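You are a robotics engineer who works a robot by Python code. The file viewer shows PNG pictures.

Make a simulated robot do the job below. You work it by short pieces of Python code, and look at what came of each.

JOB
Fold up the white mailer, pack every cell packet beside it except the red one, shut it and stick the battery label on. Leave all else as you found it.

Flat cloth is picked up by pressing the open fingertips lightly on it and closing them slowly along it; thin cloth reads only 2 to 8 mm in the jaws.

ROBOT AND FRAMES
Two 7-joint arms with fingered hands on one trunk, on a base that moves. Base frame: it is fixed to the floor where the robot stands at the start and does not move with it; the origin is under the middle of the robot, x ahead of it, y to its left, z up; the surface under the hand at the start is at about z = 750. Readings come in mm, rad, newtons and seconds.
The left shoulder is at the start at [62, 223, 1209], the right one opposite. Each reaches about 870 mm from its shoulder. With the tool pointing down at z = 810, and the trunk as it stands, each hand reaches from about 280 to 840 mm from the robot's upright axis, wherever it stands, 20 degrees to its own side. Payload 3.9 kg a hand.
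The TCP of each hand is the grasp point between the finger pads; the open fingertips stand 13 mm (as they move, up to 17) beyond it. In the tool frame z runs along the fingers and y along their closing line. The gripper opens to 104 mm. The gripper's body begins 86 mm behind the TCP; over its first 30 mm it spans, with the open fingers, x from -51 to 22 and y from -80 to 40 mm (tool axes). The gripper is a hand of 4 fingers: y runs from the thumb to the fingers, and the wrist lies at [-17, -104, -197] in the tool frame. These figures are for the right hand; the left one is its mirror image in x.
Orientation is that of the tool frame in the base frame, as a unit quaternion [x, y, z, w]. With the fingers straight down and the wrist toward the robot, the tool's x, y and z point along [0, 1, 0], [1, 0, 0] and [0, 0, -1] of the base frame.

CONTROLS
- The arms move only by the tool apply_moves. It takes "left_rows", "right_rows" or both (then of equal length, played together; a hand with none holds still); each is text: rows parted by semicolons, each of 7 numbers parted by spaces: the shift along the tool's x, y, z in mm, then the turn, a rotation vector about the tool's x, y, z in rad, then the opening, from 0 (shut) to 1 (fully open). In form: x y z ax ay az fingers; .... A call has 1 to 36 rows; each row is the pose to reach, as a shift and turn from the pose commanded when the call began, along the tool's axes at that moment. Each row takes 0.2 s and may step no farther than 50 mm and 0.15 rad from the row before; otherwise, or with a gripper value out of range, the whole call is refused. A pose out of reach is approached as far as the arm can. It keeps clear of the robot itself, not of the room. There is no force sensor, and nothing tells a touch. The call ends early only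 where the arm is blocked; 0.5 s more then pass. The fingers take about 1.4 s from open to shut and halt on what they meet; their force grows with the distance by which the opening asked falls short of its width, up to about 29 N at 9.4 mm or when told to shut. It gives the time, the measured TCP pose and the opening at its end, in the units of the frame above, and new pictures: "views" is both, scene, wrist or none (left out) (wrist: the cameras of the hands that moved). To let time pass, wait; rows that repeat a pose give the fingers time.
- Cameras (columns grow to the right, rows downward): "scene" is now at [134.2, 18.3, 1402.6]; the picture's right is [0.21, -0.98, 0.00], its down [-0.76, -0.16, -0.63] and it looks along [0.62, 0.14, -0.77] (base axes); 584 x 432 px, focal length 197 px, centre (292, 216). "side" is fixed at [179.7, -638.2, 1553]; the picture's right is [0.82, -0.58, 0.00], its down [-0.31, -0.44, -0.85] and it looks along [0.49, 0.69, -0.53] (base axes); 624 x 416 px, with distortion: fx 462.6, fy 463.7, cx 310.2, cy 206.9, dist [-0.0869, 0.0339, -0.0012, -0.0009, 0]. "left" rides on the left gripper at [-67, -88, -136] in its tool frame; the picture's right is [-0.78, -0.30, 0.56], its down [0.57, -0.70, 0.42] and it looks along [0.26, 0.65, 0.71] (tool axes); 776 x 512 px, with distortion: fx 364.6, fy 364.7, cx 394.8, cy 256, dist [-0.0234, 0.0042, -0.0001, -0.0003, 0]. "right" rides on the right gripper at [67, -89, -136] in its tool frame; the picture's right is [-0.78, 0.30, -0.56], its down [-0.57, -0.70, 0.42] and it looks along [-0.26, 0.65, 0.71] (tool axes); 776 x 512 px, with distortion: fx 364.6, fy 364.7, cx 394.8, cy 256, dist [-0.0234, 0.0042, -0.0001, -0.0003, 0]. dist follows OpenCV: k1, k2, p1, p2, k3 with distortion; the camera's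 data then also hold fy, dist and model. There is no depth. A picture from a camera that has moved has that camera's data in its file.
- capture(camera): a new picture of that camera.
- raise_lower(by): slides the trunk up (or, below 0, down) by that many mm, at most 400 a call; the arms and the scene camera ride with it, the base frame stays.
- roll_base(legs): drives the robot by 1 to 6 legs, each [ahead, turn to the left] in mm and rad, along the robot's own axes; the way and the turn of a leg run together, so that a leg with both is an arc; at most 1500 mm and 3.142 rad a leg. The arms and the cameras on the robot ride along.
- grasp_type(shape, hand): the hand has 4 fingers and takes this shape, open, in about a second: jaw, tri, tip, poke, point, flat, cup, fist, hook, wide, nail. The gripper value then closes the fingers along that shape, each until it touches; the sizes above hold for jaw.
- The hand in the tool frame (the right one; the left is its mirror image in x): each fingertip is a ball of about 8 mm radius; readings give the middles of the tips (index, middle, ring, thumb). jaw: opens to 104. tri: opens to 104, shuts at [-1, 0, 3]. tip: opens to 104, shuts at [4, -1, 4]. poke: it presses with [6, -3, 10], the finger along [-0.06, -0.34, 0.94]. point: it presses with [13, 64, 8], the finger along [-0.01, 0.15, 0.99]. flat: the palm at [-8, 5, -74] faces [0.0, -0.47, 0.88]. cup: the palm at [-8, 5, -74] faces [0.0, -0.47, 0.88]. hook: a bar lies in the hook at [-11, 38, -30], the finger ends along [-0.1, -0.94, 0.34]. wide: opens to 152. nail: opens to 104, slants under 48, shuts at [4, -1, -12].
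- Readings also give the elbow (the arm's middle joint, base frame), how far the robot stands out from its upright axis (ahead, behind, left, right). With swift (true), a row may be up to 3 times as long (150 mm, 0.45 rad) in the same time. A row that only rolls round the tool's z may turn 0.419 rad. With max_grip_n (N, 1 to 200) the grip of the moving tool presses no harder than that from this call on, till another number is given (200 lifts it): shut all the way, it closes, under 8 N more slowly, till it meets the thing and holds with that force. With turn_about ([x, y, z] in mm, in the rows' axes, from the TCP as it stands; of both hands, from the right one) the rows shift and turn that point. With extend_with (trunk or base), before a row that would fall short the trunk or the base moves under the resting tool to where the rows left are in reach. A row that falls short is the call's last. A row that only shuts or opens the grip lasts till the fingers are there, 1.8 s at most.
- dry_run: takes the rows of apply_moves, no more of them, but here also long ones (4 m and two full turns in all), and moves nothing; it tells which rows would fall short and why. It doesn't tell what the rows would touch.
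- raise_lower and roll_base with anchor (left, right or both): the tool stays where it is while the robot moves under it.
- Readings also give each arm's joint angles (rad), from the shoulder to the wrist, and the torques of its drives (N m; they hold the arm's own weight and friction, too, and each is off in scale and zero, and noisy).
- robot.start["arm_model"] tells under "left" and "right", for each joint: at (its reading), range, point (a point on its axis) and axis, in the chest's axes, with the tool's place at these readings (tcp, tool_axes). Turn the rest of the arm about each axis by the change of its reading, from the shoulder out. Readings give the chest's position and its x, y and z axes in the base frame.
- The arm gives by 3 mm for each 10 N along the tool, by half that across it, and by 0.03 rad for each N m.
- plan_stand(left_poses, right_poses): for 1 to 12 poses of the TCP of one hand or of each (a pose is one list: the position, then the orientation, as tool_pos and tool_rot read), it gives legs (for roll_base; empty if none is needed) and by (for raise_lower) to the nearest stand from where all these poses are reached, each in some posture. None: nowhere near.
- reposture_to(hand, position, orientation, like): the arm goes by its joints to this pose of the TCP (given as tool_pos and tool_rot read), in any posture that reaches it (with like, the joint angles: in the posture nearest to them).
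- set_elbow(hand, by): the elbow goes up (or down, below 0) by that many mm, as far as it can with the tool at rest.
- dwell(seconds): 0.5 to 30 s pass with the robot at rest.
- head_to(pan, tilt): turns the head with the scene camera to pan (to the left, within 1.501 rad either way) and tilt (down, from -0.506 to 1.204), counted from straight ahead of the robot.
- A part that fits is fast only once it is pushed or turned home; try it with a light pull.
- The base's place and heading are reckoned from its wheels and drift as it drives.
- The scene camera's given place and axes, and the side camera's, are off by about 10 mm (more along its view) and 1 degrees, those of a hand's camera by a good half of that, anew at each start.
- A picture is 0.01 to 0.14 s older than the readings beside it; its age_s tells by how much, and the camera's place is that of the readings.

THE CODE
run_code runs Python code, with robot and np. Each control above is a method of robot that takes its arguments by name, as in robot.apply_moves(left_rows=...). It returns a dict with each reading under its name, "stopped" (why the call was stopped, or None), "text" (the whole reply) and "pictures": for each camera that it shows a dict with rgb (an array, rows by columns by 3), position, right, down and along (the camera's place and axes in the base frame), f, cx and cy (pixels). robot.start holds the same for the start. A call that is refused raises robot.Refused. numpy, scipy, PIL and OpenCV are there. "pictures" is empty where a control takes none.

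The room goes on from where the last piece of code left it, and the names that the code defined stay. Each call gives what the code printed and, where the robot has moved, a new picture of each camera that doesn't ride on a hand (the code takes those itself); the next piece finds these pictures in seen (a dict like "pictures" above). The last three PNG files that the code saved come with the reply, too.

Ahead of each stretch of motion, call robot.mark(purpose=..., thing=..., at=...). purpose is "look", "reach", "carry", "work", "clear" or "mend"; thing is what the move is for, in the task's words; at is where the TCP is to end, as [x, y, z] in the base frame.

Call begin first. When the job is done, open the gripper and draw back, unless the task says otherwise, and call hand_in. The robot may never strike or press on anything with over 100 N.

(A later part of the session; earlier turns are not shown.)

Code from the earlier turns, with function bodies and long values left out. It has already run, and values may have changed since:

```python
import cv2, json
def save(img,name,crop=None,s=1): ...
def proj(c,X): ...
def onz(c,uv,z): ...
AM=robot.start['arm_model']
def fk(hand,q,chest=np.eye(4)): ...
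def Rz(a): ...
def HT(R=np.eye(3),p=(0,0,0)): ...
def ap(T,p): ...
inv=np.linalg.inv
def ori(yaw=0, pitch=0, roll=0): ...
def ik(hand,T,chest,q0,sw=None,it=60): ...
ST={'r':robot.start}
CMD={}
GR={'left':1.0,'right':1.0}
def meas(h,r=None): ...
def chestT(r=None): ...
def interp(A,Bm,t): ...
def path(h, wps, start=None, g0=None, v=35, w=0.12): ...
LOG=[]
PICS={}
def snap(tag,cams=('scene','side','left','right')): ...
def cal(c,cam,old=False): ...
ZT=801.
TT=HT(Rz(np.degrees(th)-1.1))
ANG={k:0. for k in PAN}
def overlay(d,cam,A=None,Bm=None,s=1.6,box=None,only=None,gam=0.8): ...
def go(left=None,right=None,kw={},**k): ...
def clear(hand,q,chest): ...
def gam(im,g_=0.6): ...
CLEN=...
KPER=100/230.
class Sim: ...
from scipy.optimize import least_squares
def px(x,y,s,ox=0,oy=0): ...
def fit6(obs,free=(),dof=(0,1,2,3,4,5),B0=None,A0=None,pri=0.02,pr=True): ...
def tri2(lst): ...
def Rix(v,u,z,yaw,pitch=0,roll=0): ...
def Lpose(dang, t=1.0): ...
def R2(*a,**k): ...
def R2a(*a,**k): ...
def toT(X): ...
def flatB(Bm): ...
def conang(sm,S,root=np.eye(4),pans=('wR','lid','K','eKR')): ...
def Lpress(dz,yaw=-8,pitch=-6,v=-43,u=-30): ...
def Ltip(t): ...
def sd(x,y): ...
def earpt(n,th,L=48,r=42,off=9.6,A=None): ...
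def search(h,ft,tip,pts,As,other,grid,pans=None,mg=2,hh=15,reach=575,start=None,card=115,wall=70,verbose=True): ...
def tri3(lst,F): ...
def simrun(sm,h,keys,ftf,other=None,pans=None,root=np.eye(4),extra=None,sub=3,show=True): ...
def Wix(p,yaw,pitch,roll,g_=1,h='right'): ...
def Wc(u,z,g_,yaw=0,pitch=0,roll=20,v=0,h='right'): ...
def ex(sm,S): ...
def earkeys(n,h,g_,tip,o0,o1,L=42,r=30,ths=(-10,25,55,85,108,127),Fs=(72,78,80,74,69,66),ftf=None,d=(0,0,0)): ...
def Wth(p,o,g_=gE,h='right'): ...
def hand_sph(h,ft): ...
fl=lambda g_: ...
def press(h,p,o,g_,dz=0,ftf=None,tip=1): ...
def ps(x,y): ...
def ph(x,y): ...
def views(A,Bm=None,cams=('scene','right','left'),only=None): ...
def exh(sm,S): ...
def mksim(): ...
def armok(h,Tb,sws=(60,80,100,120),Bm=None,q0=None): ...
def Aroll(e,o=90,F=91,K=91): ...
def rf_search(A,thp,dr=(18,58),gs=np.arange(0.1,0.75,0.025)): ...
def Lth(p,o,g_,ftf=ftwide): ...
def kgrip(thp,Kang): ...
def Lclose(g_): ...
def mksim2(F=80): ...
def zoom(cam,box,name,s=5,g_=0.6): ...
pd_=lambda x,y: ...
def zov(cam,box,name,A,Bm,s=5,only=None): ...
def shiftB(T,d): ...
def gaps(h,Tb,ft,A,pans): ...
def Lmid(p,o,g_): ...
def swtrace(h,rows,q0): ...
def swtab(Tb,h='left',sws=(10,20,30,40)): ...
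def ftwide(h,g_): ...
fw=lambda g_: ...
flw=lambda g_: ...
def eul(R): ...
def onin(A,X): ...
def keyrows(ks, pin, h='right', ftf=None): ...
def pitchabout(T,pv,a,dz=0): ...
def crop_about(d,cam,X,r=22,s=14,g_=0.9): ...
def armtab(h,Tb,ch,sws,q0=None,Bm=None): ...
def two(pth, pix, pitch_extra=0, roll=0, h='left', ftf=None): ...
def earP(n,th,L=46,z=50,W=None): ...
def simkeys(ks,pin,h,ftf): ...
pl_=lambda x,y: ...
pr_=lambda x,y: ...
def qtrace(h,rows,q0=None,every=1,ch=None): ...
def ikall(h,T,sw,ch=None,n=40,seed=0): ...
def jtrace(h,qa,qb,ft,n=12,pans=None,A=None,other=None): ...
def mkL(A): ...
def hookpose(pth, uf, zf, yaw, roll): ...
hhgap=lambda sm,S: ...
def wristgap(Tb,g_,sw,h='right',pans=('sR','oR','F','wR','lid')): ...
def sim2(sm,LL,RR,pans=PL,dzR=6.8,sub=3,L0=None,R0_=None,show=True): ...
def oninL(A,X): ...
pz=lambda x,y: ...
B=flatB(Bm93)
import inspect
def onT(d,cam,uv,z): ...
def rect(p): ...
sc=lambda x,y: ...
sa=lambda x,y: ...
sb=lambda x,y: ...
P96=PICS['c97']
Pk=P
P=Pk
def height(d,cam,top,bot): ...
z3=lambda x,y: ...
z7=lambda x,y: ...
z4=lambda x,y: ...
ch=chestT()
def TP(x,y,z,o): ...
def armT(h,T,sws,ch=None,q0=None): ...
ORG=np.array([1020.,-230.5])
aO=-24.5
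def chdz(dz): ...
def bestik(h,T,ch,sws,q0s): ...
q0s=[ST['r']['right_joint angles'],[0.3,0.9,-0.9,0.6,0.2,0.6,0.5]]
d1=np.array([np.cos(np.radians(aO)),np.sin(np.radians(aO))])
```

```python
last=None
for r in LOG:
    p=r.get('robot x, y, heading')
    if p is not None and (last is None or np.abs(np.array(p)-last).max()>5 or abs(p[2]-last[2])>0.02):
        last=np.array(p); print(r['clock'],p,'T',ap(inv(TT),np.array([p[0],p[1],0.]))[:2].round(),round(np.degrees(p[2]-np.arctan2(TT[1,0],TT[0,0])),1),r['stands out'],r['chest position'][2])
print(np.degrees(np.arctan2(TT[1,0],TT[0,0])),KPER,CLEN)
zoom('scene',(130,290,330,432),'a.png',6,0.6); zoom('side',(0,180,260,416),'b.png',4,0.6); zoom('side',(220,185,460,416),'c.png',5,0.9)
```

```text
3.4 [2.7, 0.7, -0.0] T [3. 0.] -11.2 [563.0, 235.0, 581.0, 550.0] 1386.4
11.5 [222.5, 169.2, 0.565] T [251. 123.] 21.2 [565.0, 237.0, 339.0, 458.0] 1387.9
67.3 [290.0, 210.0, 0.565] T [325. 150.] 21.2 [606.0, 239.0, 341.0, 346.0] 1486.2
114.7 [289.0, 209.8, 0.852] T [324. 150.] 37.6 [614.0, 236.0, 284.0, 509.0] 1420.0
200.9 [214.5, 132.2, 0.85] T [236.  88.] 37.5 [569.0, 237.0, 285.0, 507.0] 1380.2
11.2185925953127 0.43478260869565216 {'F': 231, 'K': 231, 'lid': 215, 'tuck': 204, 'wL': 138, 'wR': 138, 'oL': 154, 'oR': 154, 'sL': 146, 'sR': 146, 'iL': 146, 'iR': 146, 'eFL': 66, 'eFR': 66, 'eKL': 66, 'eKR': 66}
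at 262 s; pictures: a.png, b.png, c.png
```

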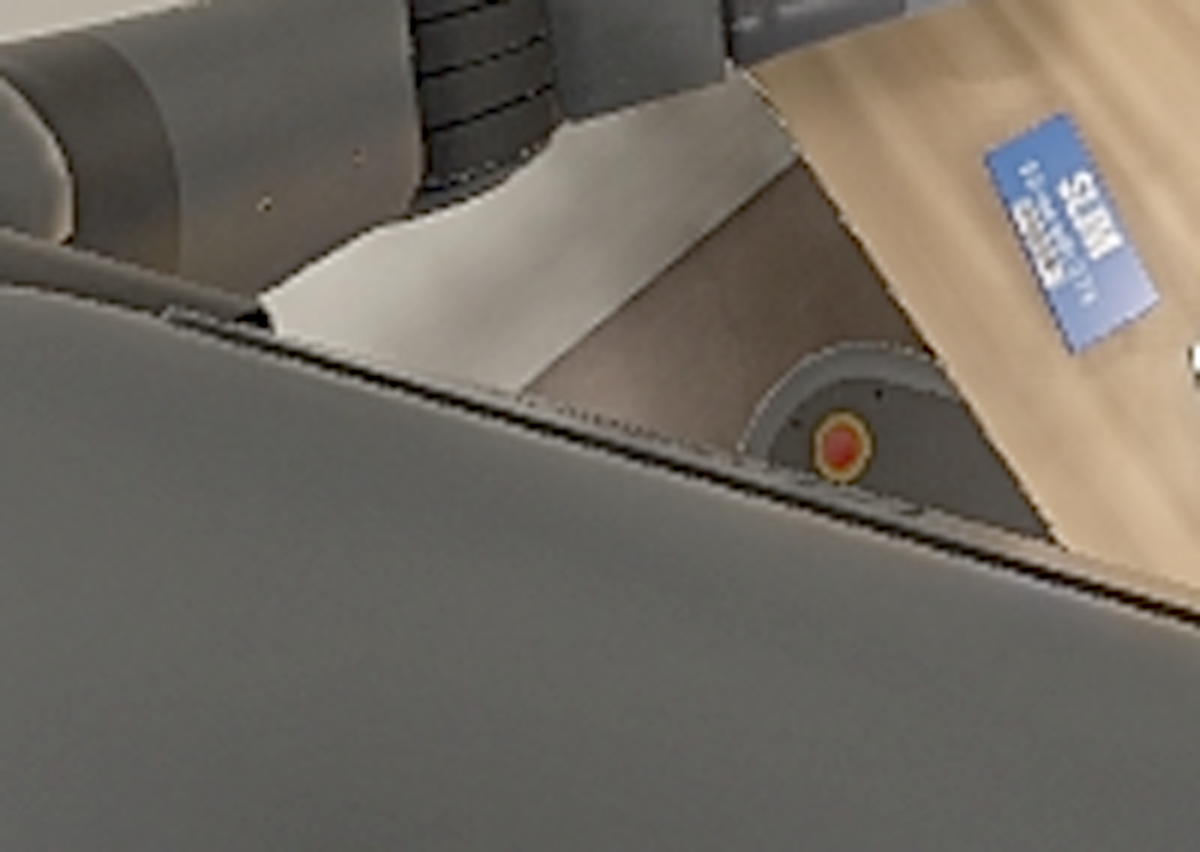

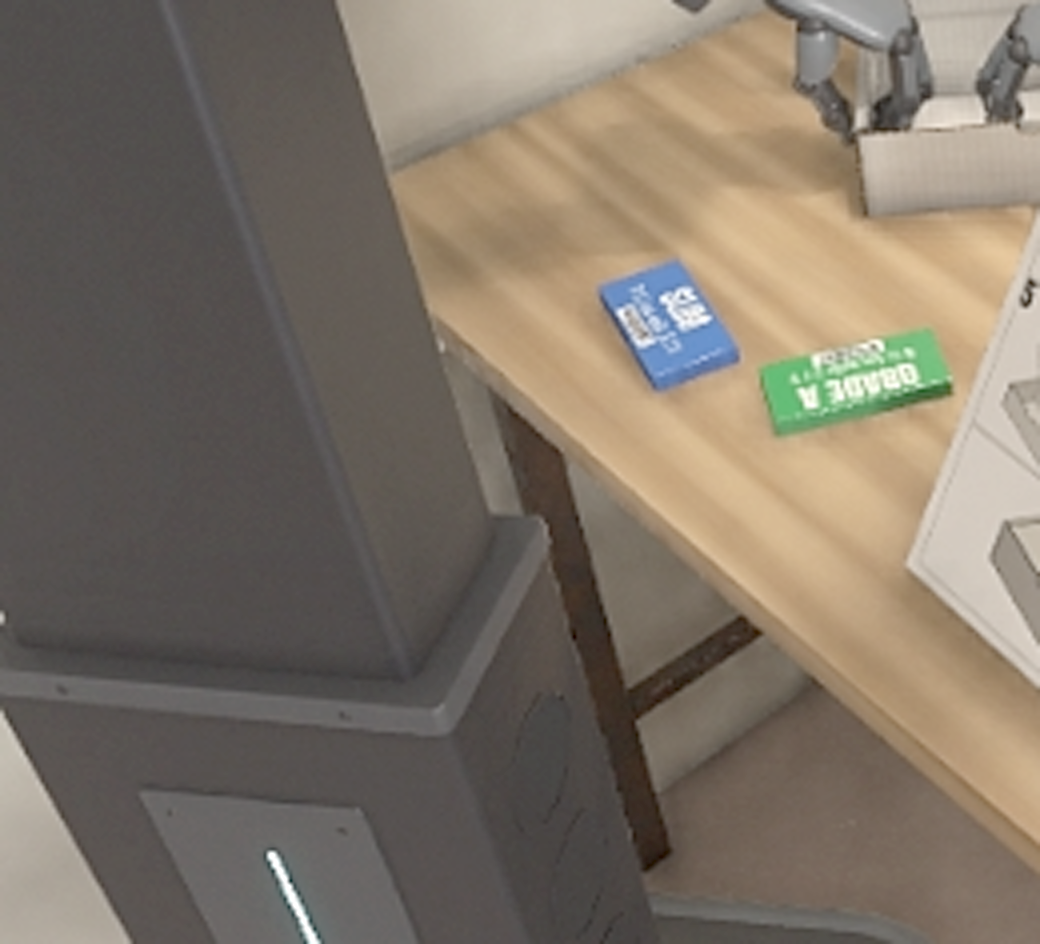

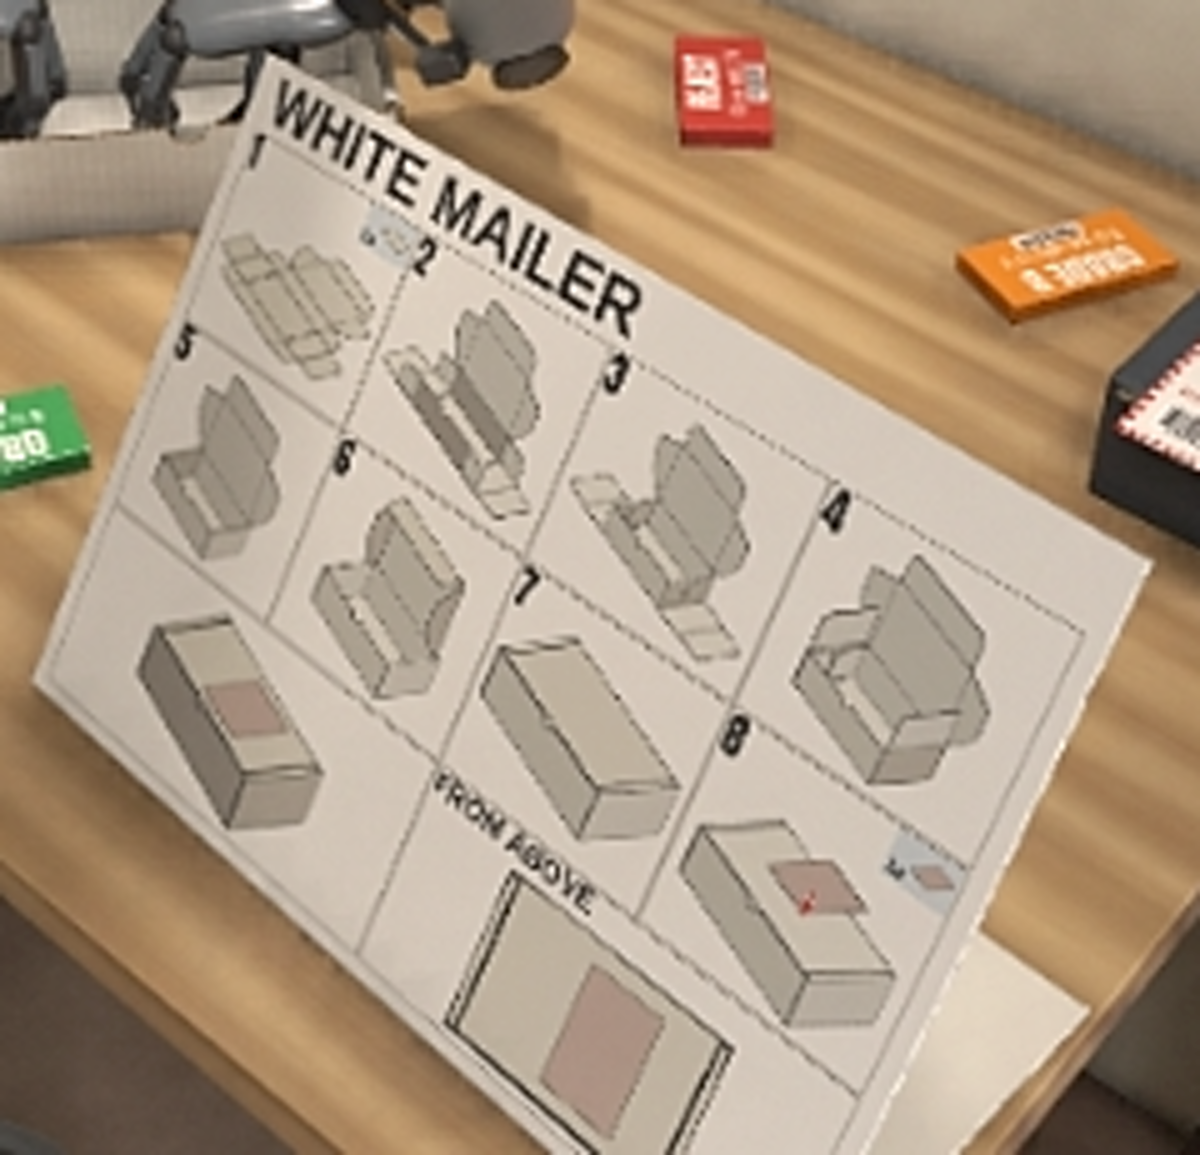

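```python
def allsol(h,T,sws,ch=None):
    ch=chestT() if ch is None else ch
    for s_ in sws:
        for q in ikall(h,T,s_,ch):
            c=clear(h,q,ch); print('   sw',s_,'card %.0f wall %.0f'%c,np.round(q,2).tolist())
def BP(p,o): return B@HT(ori(*o),np.array(p,float))
print('label palm-up'); allsol('right',TP(848,-390,71,(180,-78,0)),(60,90))
print('label place'); allsol('right',BP((-52,0,95),(180,-78,0)),(60,90))
print('orange long'); allsol('right',TP(1020,-230,13,(-24.5,0,0)),(90,110))
print('orange place'); allsol('right',BP((25,-20,15),(-80,0,0)),(60,90))
print('right wing start'); allsol('right',BP((35,-155,180),(10,5,10)),(90,))
# rectify the card's last panel
src=np.float32([[265,53],[1153,563],[858,1095],[35,685]])
im=cv2.resize(P['side']['rgb'][185:416,220:460],None,fx=5,fy=5,interpolation=cv2.INTER_CUBIC)
print(list(PICS.keys())[:12])
```

```text
label palm-up
   sw 60 card -41 wall 553 [-0.55, 0.46, 0.7, 1.03, -1.62, 0.53, -1.03]
   sw 60 card -34 wall 553 [-0.59, 0.45, 0.58, 1.4, 0.96, -0.53, 2.82]
   sw 90 card -35 wall 554 [-0.72, 0.76, 0.17, 1.08, -0.8, 0.21, -1.28]
   sw 90 card -32 wall 554 [-0.75, 0.74, 0.21, 1.39, 0.91, -0.22, -2.98]
label place
   sw 60 card -16 wall 432 [-0.27, 0.86, -0.76, 1.91, -0.25, -0.57, -2.13]
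   sw 60 card -6 wall 432 [-0.29, 0.83, -0.41, 1.89, -2.77, 0.57, 0.38]
   sw 90 card -25 wall 432 [0.18, 1.17, -1.3, 1.89, -0.49, -0.6, -1.43]
orange long
   sw 90 card 87 wall 542 [0.34, 0.8, 0.44, 0.2, -2.64, 0.39, -3.0]
   sw 90 card 86 wall 543 [0.3, 0.97, -0.96, 0.6, 0.7, -0.36, 1.41]
   sw 90 card 88 wall 541 [0.45, 0.94, -1.59, 0.17, -0.67, 0.24, -2.99]
   sw 110 card 104 wall 542 [0.38, 1.03, -1.3, 0.63, 0.78, -0.29, 1.63]
orange place
   sw 60 card 29 wall 246 [0.49, 0.55, -1.17, 1.3, 0.19, -1.45, 2.23]
   sw 90 card 111 wall 246 [0.78, 0.64, -1.29, 1.17, -2.65, 1.35, -1.01]
   sw 90 card 112 wall 241 [0.81, 0.67, -1.65, 1.38, 0.54, -1.35, 2.51]
right wing start
   sw 90 card 161 wall 462 [0.35, 1.23, -0.78, 1.28, -1.01, 0.56, 2.29]
   sw 90 card 162 wall 459 [0.3, 1.25, -0.64, 1.65, 1.54, -0.56, -0.18]
['s0', 's1', 's2', 's3', 's4', 's5', 's6', 's7', 's8', 's9', 's10', 's11']
at 262 s; pictures: none, as the robot has not moved
```

```python
def scan(h,T,sws,ch=None,ft=None):
    ch=chestT() if ch is None else ch; o=[]
    for s_ in sws:
        for q in ikall(h,T,s_,ch):
            rg=np.array(AM[h]['range']); m=np.minimum(q-rg[:,0],rg[:,1]-q).min()
            if m>0.15: c=clear(h,q,ch); o.append('   sw %d card %.0f wall %.0f %s'%(s_,*c,np.round(q,2).tolist()))
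    print('\n'.join(o))
for yw in (-30,-50,-70):
    print('pick',yw); scan('right',TP(848,-360,71,(180+yw,-78,0)),(70,100))
    print('place',yw); scan('right',BP((-50,25,105),(180+yw,-68,0)),(60,100))
```

```text
pick -30
   sw 70 card -35 wall 553 [-0.62, 0.6, 0.15, 1.44, -0.09, -0.6, -1.76]
   sw 100 card -31 wall 553 [-0.68, 0.97, -0.19, 1.42, -0.15, -0.57, -1.19]
place -30
   sw 60 card 0 wall 344 [0.2, 0.89, -1.21, 1.99, -0.07, -1.23, -1.46]
   sw 100 card 77 wall 334 [0.96, 0.98, -2.02, 2.04, 0.11, -1.14, -0.85]
pick -50
   sw 70 card -43 wall 552 [-0.5, 0.7, 0.02, 1.39, -0.07, -0.92, -1.4]
   sw 100 card 2 wall 552 [-0.5, 1.06, -0.35, 1.43, 0.11, -0.88, -1.0]
place -50
   sw 60 card 17 wall 293 [0.38, 0.79, -1.31, 1.91, 0.07, -1.47, -1.11]
   sw 100 card 120 wall 284 [1.06, 0.83, -2.02, 1.98, 0.39, -1.3, -0.58]
   sw 100 card 179 wall 266 [1.02, 0.83, -1.69, 1.8, -2.58, 1.3, 2.19]
pick -70
   sw 70 card -9 wall 550 [-0.32, 0.79, -0.1, 1.27, 0.1, -1.17, -1.15]
   sw 100 card 43 wall 550 [-0.27, 1.12, -0.52, 1.33, 0.39, -1.1, -0.84]
   sw 100 card 81 wall 550 [-0.26, 1.08, -0.16, 1.16, -2.71, 1.1, 1.88]
place -70
   sw 60 card 39 wall 245 [0.49, 0.68, -1.32, 1.8, 0.25, -1.64, -0.83]
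   sw 100 card 158 wall 238 [1.1, 0.73, -1.96, 1.87, 0.67, -1.39, -0.38]
   sw 100 card 188 wall 225 [1.06, 0.71, -1.67, 1.62, -2.39, 1.39, 2.4]
at 262 s; pictures: none, as the robot has not moved
```

```python
def baseT():
    p=ST['r']['robot x, y, heading']; return HT(Rz(np.degrees(p[2])),np.array([p[0],p[1],0.]))
CHrel=inv(baseT())@chestT(); print(CHrel.round(3))
def chat(x,y,hd,dz=0):
    c=TT@HT(Rz(hd),np.array([x,y,dz],float))@CHrel; return c
cs=cal(P['side'],'side')
f=lambda x: np.r_[proj(cs,ap(baseT(),np.array([[x[0],-x[1],x[2]]])))[0]-px(440,712,4,0,720),proj(cs,ap(baseT(),np.array([[x[0],x[1],x[2]]])))[0]-px(543,520,4,0,720)]
s=least_squares(f,[-100,100,800]); print('collar',s.x,s.fun)
def one(h,T,ch,sws,q0s):
    o=[]
    for s_ in sws:
        for q0 in q0s:
            q,e=ik(h,T,ch,q0,s_,it=60)
            if e<1: c=clear(h,q,ch); o.append('sw%d %s%.0f j4 %.2f j6 %.1f'%(s_,'c' if h=='right' else 'w',c[0] if h=='right' else c[1],q[3],q[5])); break
        else: o.append('sw%d --'%s_)
    return ' | '.join(o)
pO=ORG-12*d1
for st in ((324,150,37.5,0),(324,150,37.5,-50),(325,85,45,0),(325,85,45,-40),(345,110,40,0),(345,110,40,-30)):
    ch=chat(*st); print(st,'RS',ap(inv(TT),fk('right',q0s[0],ch)[1][1]).round(),'LS',ap(inv(TT),fk('left',ST['r']['left_joint angles'],ch)[1][1]).round())
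    print('  orange',one('right',TP(pO[0],pO[1],13,(62,1,-6)),ch,(40,70,100),q0s))
    print('  place ',one('right',BP((10,-30,15),(0,0,0)),ch,(40,70,100),[[0.5,0.9,-1.0,1.3,0.2,-0.3,1.2]]))
    print('  Rwing ',one('right',BP((35,-155,180),(10,5,10)),ch,(40,70,100),[[0.3,1.25,-0.64,1.65,1.54,-0.56,-0.18]]))
    print('  Lwing ',one('left',BP((35,155,180),(-10,5,-10)),ch,(10,25,40),[[0.2,0.1,-0.5,1.7,-0.5,-0.6,1.4]]))
    print('  Lwing2',one('left',BP((-70,130,115),(-10,5,-10)),ch,(10,25,40),[[0.2,0.1,-0.5,1.7,-0.5,-0.6,1.4]]))
    print('  label ',one('right',TP(848,-360,71,(130,-78,0)),ch,(40,70,100),[[-0.5,1.06,-0.35,1.43,0.11,-0.88,-1.0]]))
    print('  lplace',one('right',BP((-50,25,105),(130,-68,0)),ch,(40,70,100),[[1.06,0.83,-2.02,1.98,0.39,-1.3,-0.58]]))
```

```text
[[   1.    -0.    -0.    -4.7]
 [   0.     1.     0.    -1. ]
 [   0.    -0.     1.  1379.9]
 [   0.     0.     0.     1. ]]
collar [ 41.7 -25.1 776.9] [  2.3 -25.   -2.2  24.9]
(324, 150, 37.5, 0) RS [ 522.   21. 1386.] LS [ 248.  371. 1382.]
  orange sw40 -- | sw70 -- | sw100 --
  place  sw40 c-43 j4 1.79 j6 -0.6 | sw70 c34 j4 1.76 j6 -0.5 | sw100 c107 j4 1.72 j6 -0.5
  Rwing  sw40 c2 j4 1.97 j6 -1.2 | sw70 c95 j4 1.98 j6 -0.8 | sw100 c212 j4 2.00 j6 -0.4
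  Lwing  sw10 w69 j4 1.98 j6 -1.4 | sw25 w7 j4 2.01 j6 -1.4 | sw40 w-46 j4 2.04 j6 -1.5
  Lwing2 sw10 w61 j4 1.81 j6 -1.4 | sw25 w15 j4 1.84 j6 -1.5 | sw40 w-19 j4 1.87 j6 -1.6
  label  sw40 c-36 j4 1.50 j6 -0.8 | sw70 c-42 j4 1.50 j6 -0.8 | sw100 c-3 j4 1.51 j6 -0.8
  lplace sw40 c8 j4 2.08 j6 -1.6 | sw70 c100 j4 2.15 j6 -1.6 | sw100 c152 j4 2.18 j6 -1.4
(324, 150, 37.5, -50) RS [ 522.   21. 1336.] LS [ 248.  371. 1332.]
  orange sw40 c78 j4 0.17 j6 1.1 | sw70 c89 j4 0.27 j6 1.1 | sw100 c100 j4 0.35 j6 1.0
  place  sw40 c-38 j4 1.97 j6 -0.8 | sw70 c29 j4 1.95 j6 -0.6 | sw100 c103 j4 1.92 j6 -0.6
  Rwing  sw40 c-41 j4 2.07 j6 -1.3 | sw70 c63 j4 2.08 j6 -0.9 | sw100 c187 j4 2.09 j6 -0.5
  Lwing  sw10 w70 j4 2.09 j6 -1.5 | sw25 w5 j4 2.12 j6 -1.6 | sw40 w-50 j4 2.16 j6 -1.6
  Lwing2 sw10 w62 j4 1.94 j6 -1.5 | sw25 w12 j4 1.98 j6 -1.6 | sw40 w-25 j4 2.01 j6 -1.7
  label  sw40 c-45 j4 1.69 j6 -0.9 | sw70 c-47 j4 1.69 j6 -0.9 | sw100 c-11 j4 1.69 j6 -0.8
  lplace sw40 c-5 j4 2.24 j6 -1.7 | sw70 c93 j4 2.31 j6 -1.6 | sw100 c150 j4 2.34 j6 -1.5
(325, 85, 45, 0) RS [ 538.  -17. 1386.] LS [ 221.  294. 1382.]
  orange sw40 c105 j4 0.18 j6 1.0 | sw70 c112 j4 0.28 j6 1.0 | sw100 c125 j4 0.40 j6 0.9
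  place  sw40 c-19 j4 1.76 j6 -0.7 | sw70 c63 j4 1.74 j6 -0.6 | sw100 c126 j4 1.72 j6 -0.6
  Rwing  sw40 c4 j4 2.01 j6 -1.1 | sw70 c108 j4 2.02 j6 -0.7 | sw100 c217 j4 2.03 j6 -0.3
  Lwing  sw10 w152 j4 1.93 j6 -1.2 | sw25 w87 j4 1.96 j6 -1.3 | sw40 w29 j4 1.99 j6 -1.3
  Lwing2 sw10 w141 j4 1.84 j6 -1.2 | sw25 w84 j4 1.87 j6 -1.3 | sw40 w37 j4 1.89 j6 -1.4
  label  sw40 c-38 j4 1.61 j6 -0.8 | sw70 c-41 j4 1.61 j6 -0.8 | sw100 c3 j4 1.62 j6 -0.9
  lplace sw40 c21 j4 2.02 j6 -1.6 | sw70 c108 j4 2.09 j6 -1.6 | sw100 c152 j4 2.13 j6 -1.4
(325, 85, 45, -40) RS [ 538.  -17. 1346.] LS [ 221.  294. 1342.]
  orange sw40 c43 j4 0.51 j6 1.2 | sw70 c65 j4 0.52 j6 1.0 | sw100 c100 j4 0.64 j6 0.8
  place  sw40 c-41 j4 1.90 j6 -0.8 | sw70 c64 j4 1.90 j6 -0.7 | sw100 c124 j4 1.88 j6 -0.6
  Rwing  sw40 c-25 j4 2.10 j6 -1.2 | sw70 c84 j4 2.10 j6 -0.8 | sw100 c205 j4 2.11 j6 -0.4
  Lwing  sw10 w150 j4 2.02 j6 -1.4 | sw25 w83 j4 2.05 j6 -1.4 | sw40 w24 j4 2.08 j6 -1.4
  Lwing2 sw10 w140 j4 1.95 j6 -1.3 | sw25 w80 j4 1.98 j6 -1.4 | sw40 w30 j4 2.01 j6 -1.5
  label  sw40 c-38 j4 1.76 j6 -0.9 | sw70 c-47 j4 1.76 j6 -0.9 | sw100 c-3 j4 1.77 j6 -0.9
  lplace sw40 c17 j4 2.15 j6 -1.7 | sw70 c105 j4 2.22 j6 -1.7 | sw100 c152 j4 2.26 j6 -1.5
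(345, 110, 40, 0) RS [ 548.  -10. 1386.] LS [ 259.  327. 1382.]
  orange sw40 c108 j4 0.21 j6 1.2 | sw70 c111 j4 0.29 j6 1.0 | sw100 c126 j4 0.43 j6 0.9
  place  sw40 c-17 j4 1.78 j6 -0.6 | sw70 c65 j4 1.77 j6 -0.6 | sw100 c129 j4 1.75 j6 -0.6
  Rwing  sw40 c3 j4 2.05 j6 -1.1 | sw70 c107 j4 2.06 j6 -0.7 | sw100 c217 j4 2.07 j6 -0.3
  Lwing  sw10 w114 j4 2.04 j6 -1.3 | sw25 w48 j4 2.07 j6 -1.3 | sw40 w-10 j4 2.09 j6 -1.4
  Lwing2 sw10 w92 j4 1.90 j6 -1.3 | sw25 w39 j4 1.93 j6 -1.4 | sw40 w-2 j4 1.95 j6 -1.5
  label  sw40 c-36 j4 1.61 j6 -0.8 | sw70 c-41 j4 1.61 j6 -0.8 | sw100 c2 j4 1.62 j6 -0.8
  lplace sw40 c32 j4 2.04 j6 -1.6 | sw70 c116 j4 2.11 j6 -1.6 | sw100 c151 j4 2.15 j6 -1.4
(345, 110, 40, -30) RS [ 548.  -10. 1356.] LS [ 259.  327. 1352.]
  orange sw40 c55 j4 0.48 j6 1.2 | sw70 c74 j4 0.49 j6 1.0 | sw100 c107 j4 0.61 j6 0.8
  place  sw40 c-34 j4 1.90 j6 -0.7 | sw70 c65 j4 1.89 j6 -0.7 | sw100 c128 j4 1.87 j6 -0.6
  Rwing  sw40 c-20 j4 2.11 j6 -1.2 | sw70 c89 j4 2.12 j6 -0.8 | sw100 c214 j4 2.13 j6 -0.4
  Lwing  sw10 w113 j4 2.11 j6 -1.4 | sw25 w46 j4 2.14 j6 -1.4 | sw40 w-14 j4 2.17 j6 -1.5
  Lwing2 sw10 w91 j4 1.99 j6 -1.4 | sw25 w36 j4 2.01 j6 -1.5 | sw40 w-6 j4 2.04 j6 -1.6
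  label  sw40 c-37 j4 1.73 j6 -0.8 | sw70 c-45 j4 1.73 j6 -0.9 | sw100 c-3 j4 1.73 j6 -0.9
  lplace sw40 c28 j4 2.14 j6 -1.7 | sw70 c113 j4 2.21 j6 -1.7 | sw100 c151 j4 2.24 j6 -1.5
at 262 s; pictures: none, as the robot has not moved
```

```python
ANG.update(oL=90,sL=84,iL=96)
B=B@HT(np.eye(3),np.array([0,-1.5,0.]))
TLc=inv(B)@CMD['left']; Tm=inv(B)@meas('left'); print(TLc[:3,3],Tm[:3,3])
Tq=HT(ori(-90,1,-1),(Tm[0,3],114.8,42))
LE=[(B@interp(TLc,Tq,t),g_) for t,g_ in ((0.3,0.06),(0.7,0.12),(1,0.17))]
p0=ap(Tq,flw(0.17)[1]); print(p0)
ks=[(p0,(-90,1,-1),0.17,0),((-15,93,62),(-90,3,-1),0.21,1),((-12,96,86),(-89,5,-3),0.21,1),((-9,108,92),(-88,6,-4),0.2,1),((-8,113,87),(-88,6,-4),0.2,1),((-8,112.5,80),(-88,6,-4),0.2,1),((-8,112.5,74),(-88,6,-4),0.2,2)]
LE+=keyrows(ks,1,'left',ftwide)
TRc=inv(B)@CMD['right']; print(TRc[:3,3],eul(TRc[:3,:3]))
RR=[(CMD['right'],GR['right'])]*3+path('right',[(shiftB(CMD['right'],(0,-1,14)),0.05),(B@HT(ori(80,17,-2),TRc[:3,3]+[0,-8,60]),0.1,25),(B@HT(ori(76,12,-2),TRc[:3,3]+[0,-25,120]),0.2,22)])
print(len(LE),len(RR))
qtrace('left',LE,every=3); qtrace('right',RR,every=2)
for T,g_ in RR[3:]: print(gaps('right',inv(B)@T,fw(g_),ANG,['sR','oR','wR','lid','F'])[0])
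robot.mark(purpose='work',thing='press the top of the left side wall down',at=list(map(float,LE[-1][0][:3,3])))
if go(LE,RR,ftl=flw,ftr=fw,box=False,every=0,lim=(60,55,10)):
    P=snap('d1'); views(ANG,B,['scene']); save(gam(cv2.resize(P['right']['rgb'],None,fx=1.5,fy=1.5,interpolation=cv2.INTER_CUBIC),0.7),'b.png'); save(overlay(P,'left',ANG,B,s=1.5),'c.png')
```

```text
[-27.9 114.8  33.2] [-28.4 115.   40.3]
[-17.5  93.8  38.2]
[-22.6  -1.   10.5] (np.float64(81.5), np.float64(22.0), np.float64(-2.0))
10 9
2 e0 sw31 card299 wall82 elbw82 [0.42, 0.18, -1.01, 1.38, 0.73, -0.83, -0.43]
5 e0 sw32 card336 wall60 elbw60 [0.37, 0.28, -0.92, 1.59, 0.81, -0.9, -0.41]
8 e0 sw33 card338 wall61 elbw61 [0.37, 0.28, -0.92, 1.55, 0.82, -0.86, -0.44]
9 e0 sw33 card338 wall62 elbw62 [0.37, 0.28, -0.92, 1.54, 0.83, -0.86, -0.45]
1 e0 sw98 card76 wall399 elbw517 [0.7, 0.63, -1.81, 0.47, 0.04, 1.28, 0.57]
3 e0 sw107 card96 wall400 elbw533 [0.72, 0.72, -1.78, 0.63, -0.0, 1.22, 0.59]
5 e0 sw114 card161 wall399 elbw578 [0.81, 0.98, -1.75, 1.04, -0.11, 1.0, 0.71]
7 e0 sw116 card187 wall404 elbw603 [0.87, 1.14, -1.75, 1.24, -0.17, 0.89, 0.81]
8 e0 sw116 card198 wall407 elbw614 [0.91, 1.2, -1.76, 1.33, -0.2, 0.85, 0.87]
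{'sR': (24.2, 55), 'oR': (25.1, 55), 'wR': (46.8, 58), 'lid': (55.4, 54), 'F': (27.2, 31)}
{'sR': (47.4, 33), 'oR': (52.9, 55), 'wR': (48.3, 58), 'lid': (55.2, 54), 'F': (31.6, 33)}
{'sR': (52.9, 33), 'oR': (58.6, 33), 'wR': (55.8, 58), 'lid': (54.9, 54), 'F': (38.5, 35)}
{'sR': (59.6, 35), 'oR': (65.2, 35), 'wR': (60.9, 55), 'lid': (54.7, 54), 'F': (44.2, 38)}
{'sR': (64.8, 36), 'oR': (70.1, 36), 'wR': (67.8, 55), 'lid': (53.6, 23), 'F': (50.7, 39)}
{'sR': (69.8, 39), 'oR': (75.1, 39), 'wR': (74.7, 50), 'lid': (52.3, 23), 'F': (62.0, 39)}
DRY 10 ['every row is in reach']
left wide w 30.5 tcp [-17.6 131.7  82.6] err [ 2.1 -3.9  6.3] 0.015 sw 33 clr 338 60 q [0.358, 0.291, -0.925, 1.576, 0.812, -0.853, -0.436]
   tips [[-26.7, 108.5, 81.6], [-5.7, 111.3, 82.5], [14.1, 110.7, 83.7], [-19.2, 155.5, 77.5]]
right wide w 30.1 tcp [-22.7 -24.6 129. ] err [-0.2  1.4 -1.5] 0.002 sw 116 clr 199 405 q [0.902, 1.215, -1.745, 1.354, -0.218, 0.831, 0.88]
   tips [[-25.4, -0.3, 129.6], [-6.3, -4.7, 129.8], [12.8, -10.1, 133.9], [-27.9, -47.3, 120.2]]
at 264 s; pictures: scene, side, a.png, b.png, c.png
```

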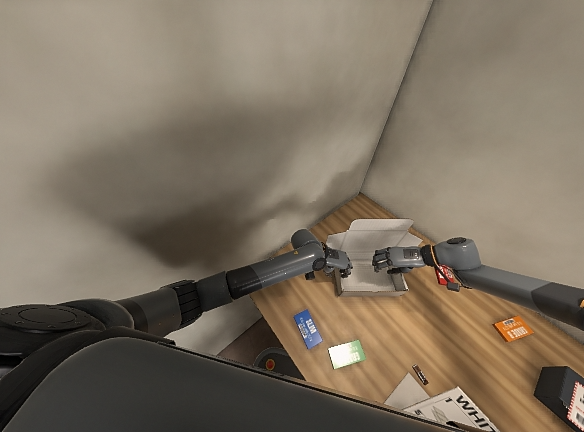

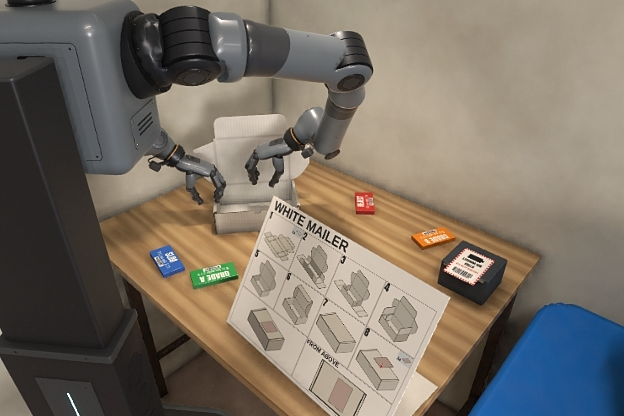

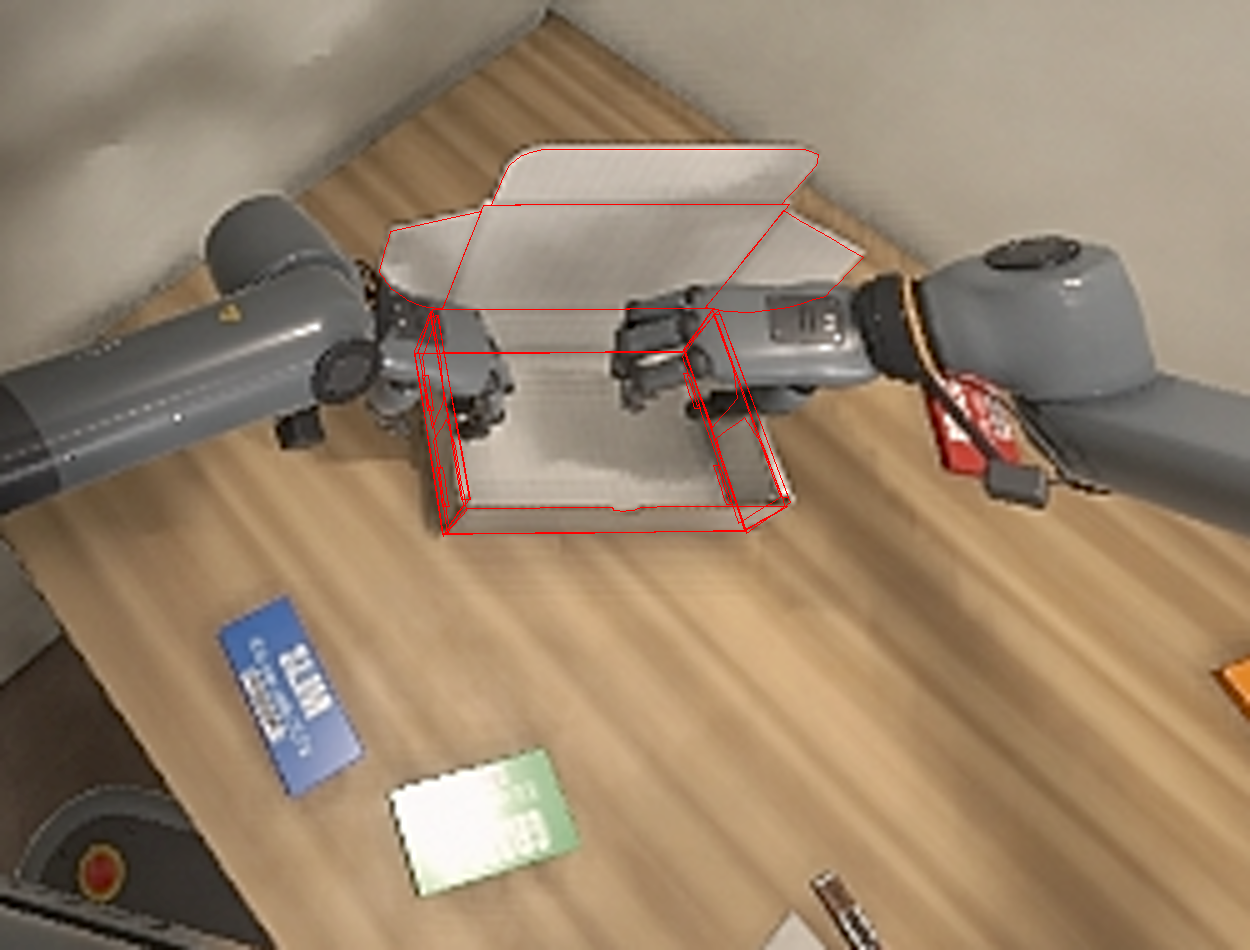

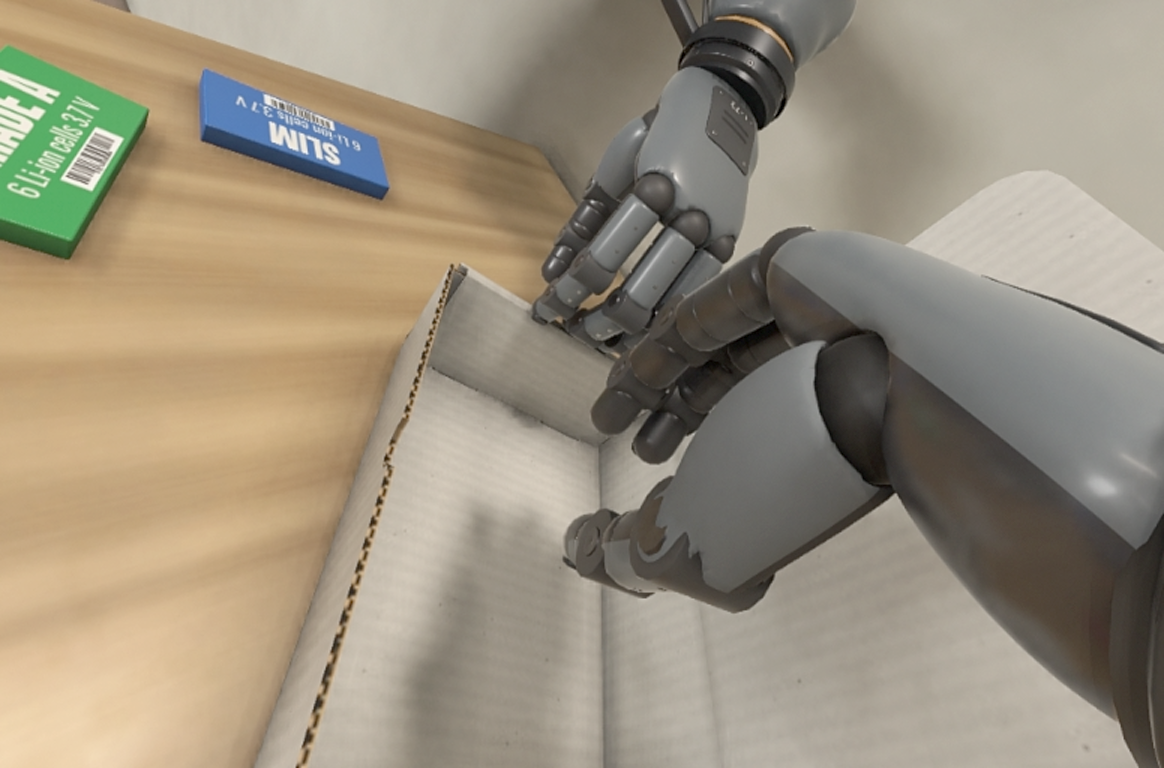

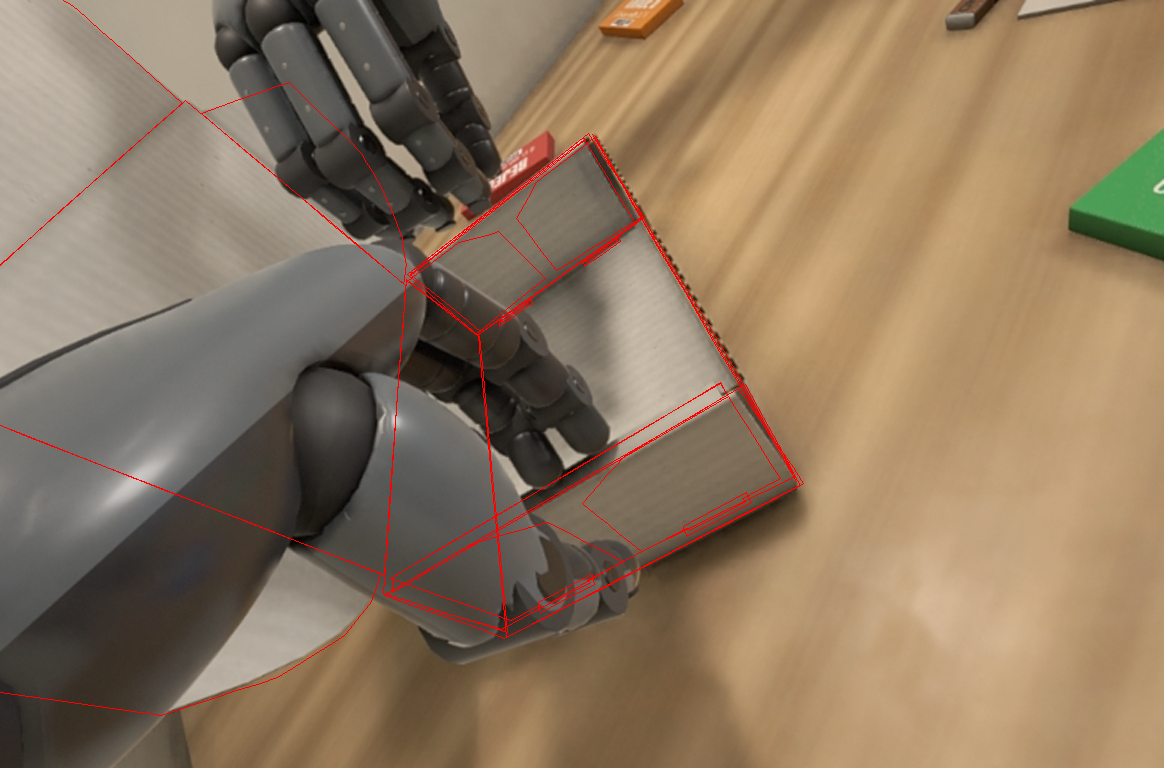

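```python
zoom('right',(275,165,425,310),'a.png',8,0.8)
obs=[(P,'right','F',(-146.5,115.5),ph(452,265)),(P,'right','floor',(74,110.7),ph(599,446)),(P,'left','floor',(-76,118),ph(799,481)),(P,'left','F',(-146.5,-115.5),ph(594,133)),(P,'left','F',(-146.5,115.5),ph(746,381)),(P,'scene','floor',(-76,118),ps(442,533)),(P,'scene','F',(-146,-116),ps(793,502))]
Bm,A_=fit6(obs,free=('F',),dof=(0,1,5),A0=ANG,pri=0.05)
zov('right',(275,165,425,310),'b.png',A_,Bm,8,only=['floor','iL','F','K'])
zoom('left',(260,80,440,230),'c.png',6,0.8)
```

```text
pose [ 0.8 -1.1  0.   0.   0.   0. ] {'F': 86.1} res [-1.  -3.2 -2.3  0.6 -0.2  1.9 -0.8 -0.3 -2.2 -1.4  0.2  0.1 -0.7  0.9]
at 264 s; pictures: a.png, b.png, c.png
```

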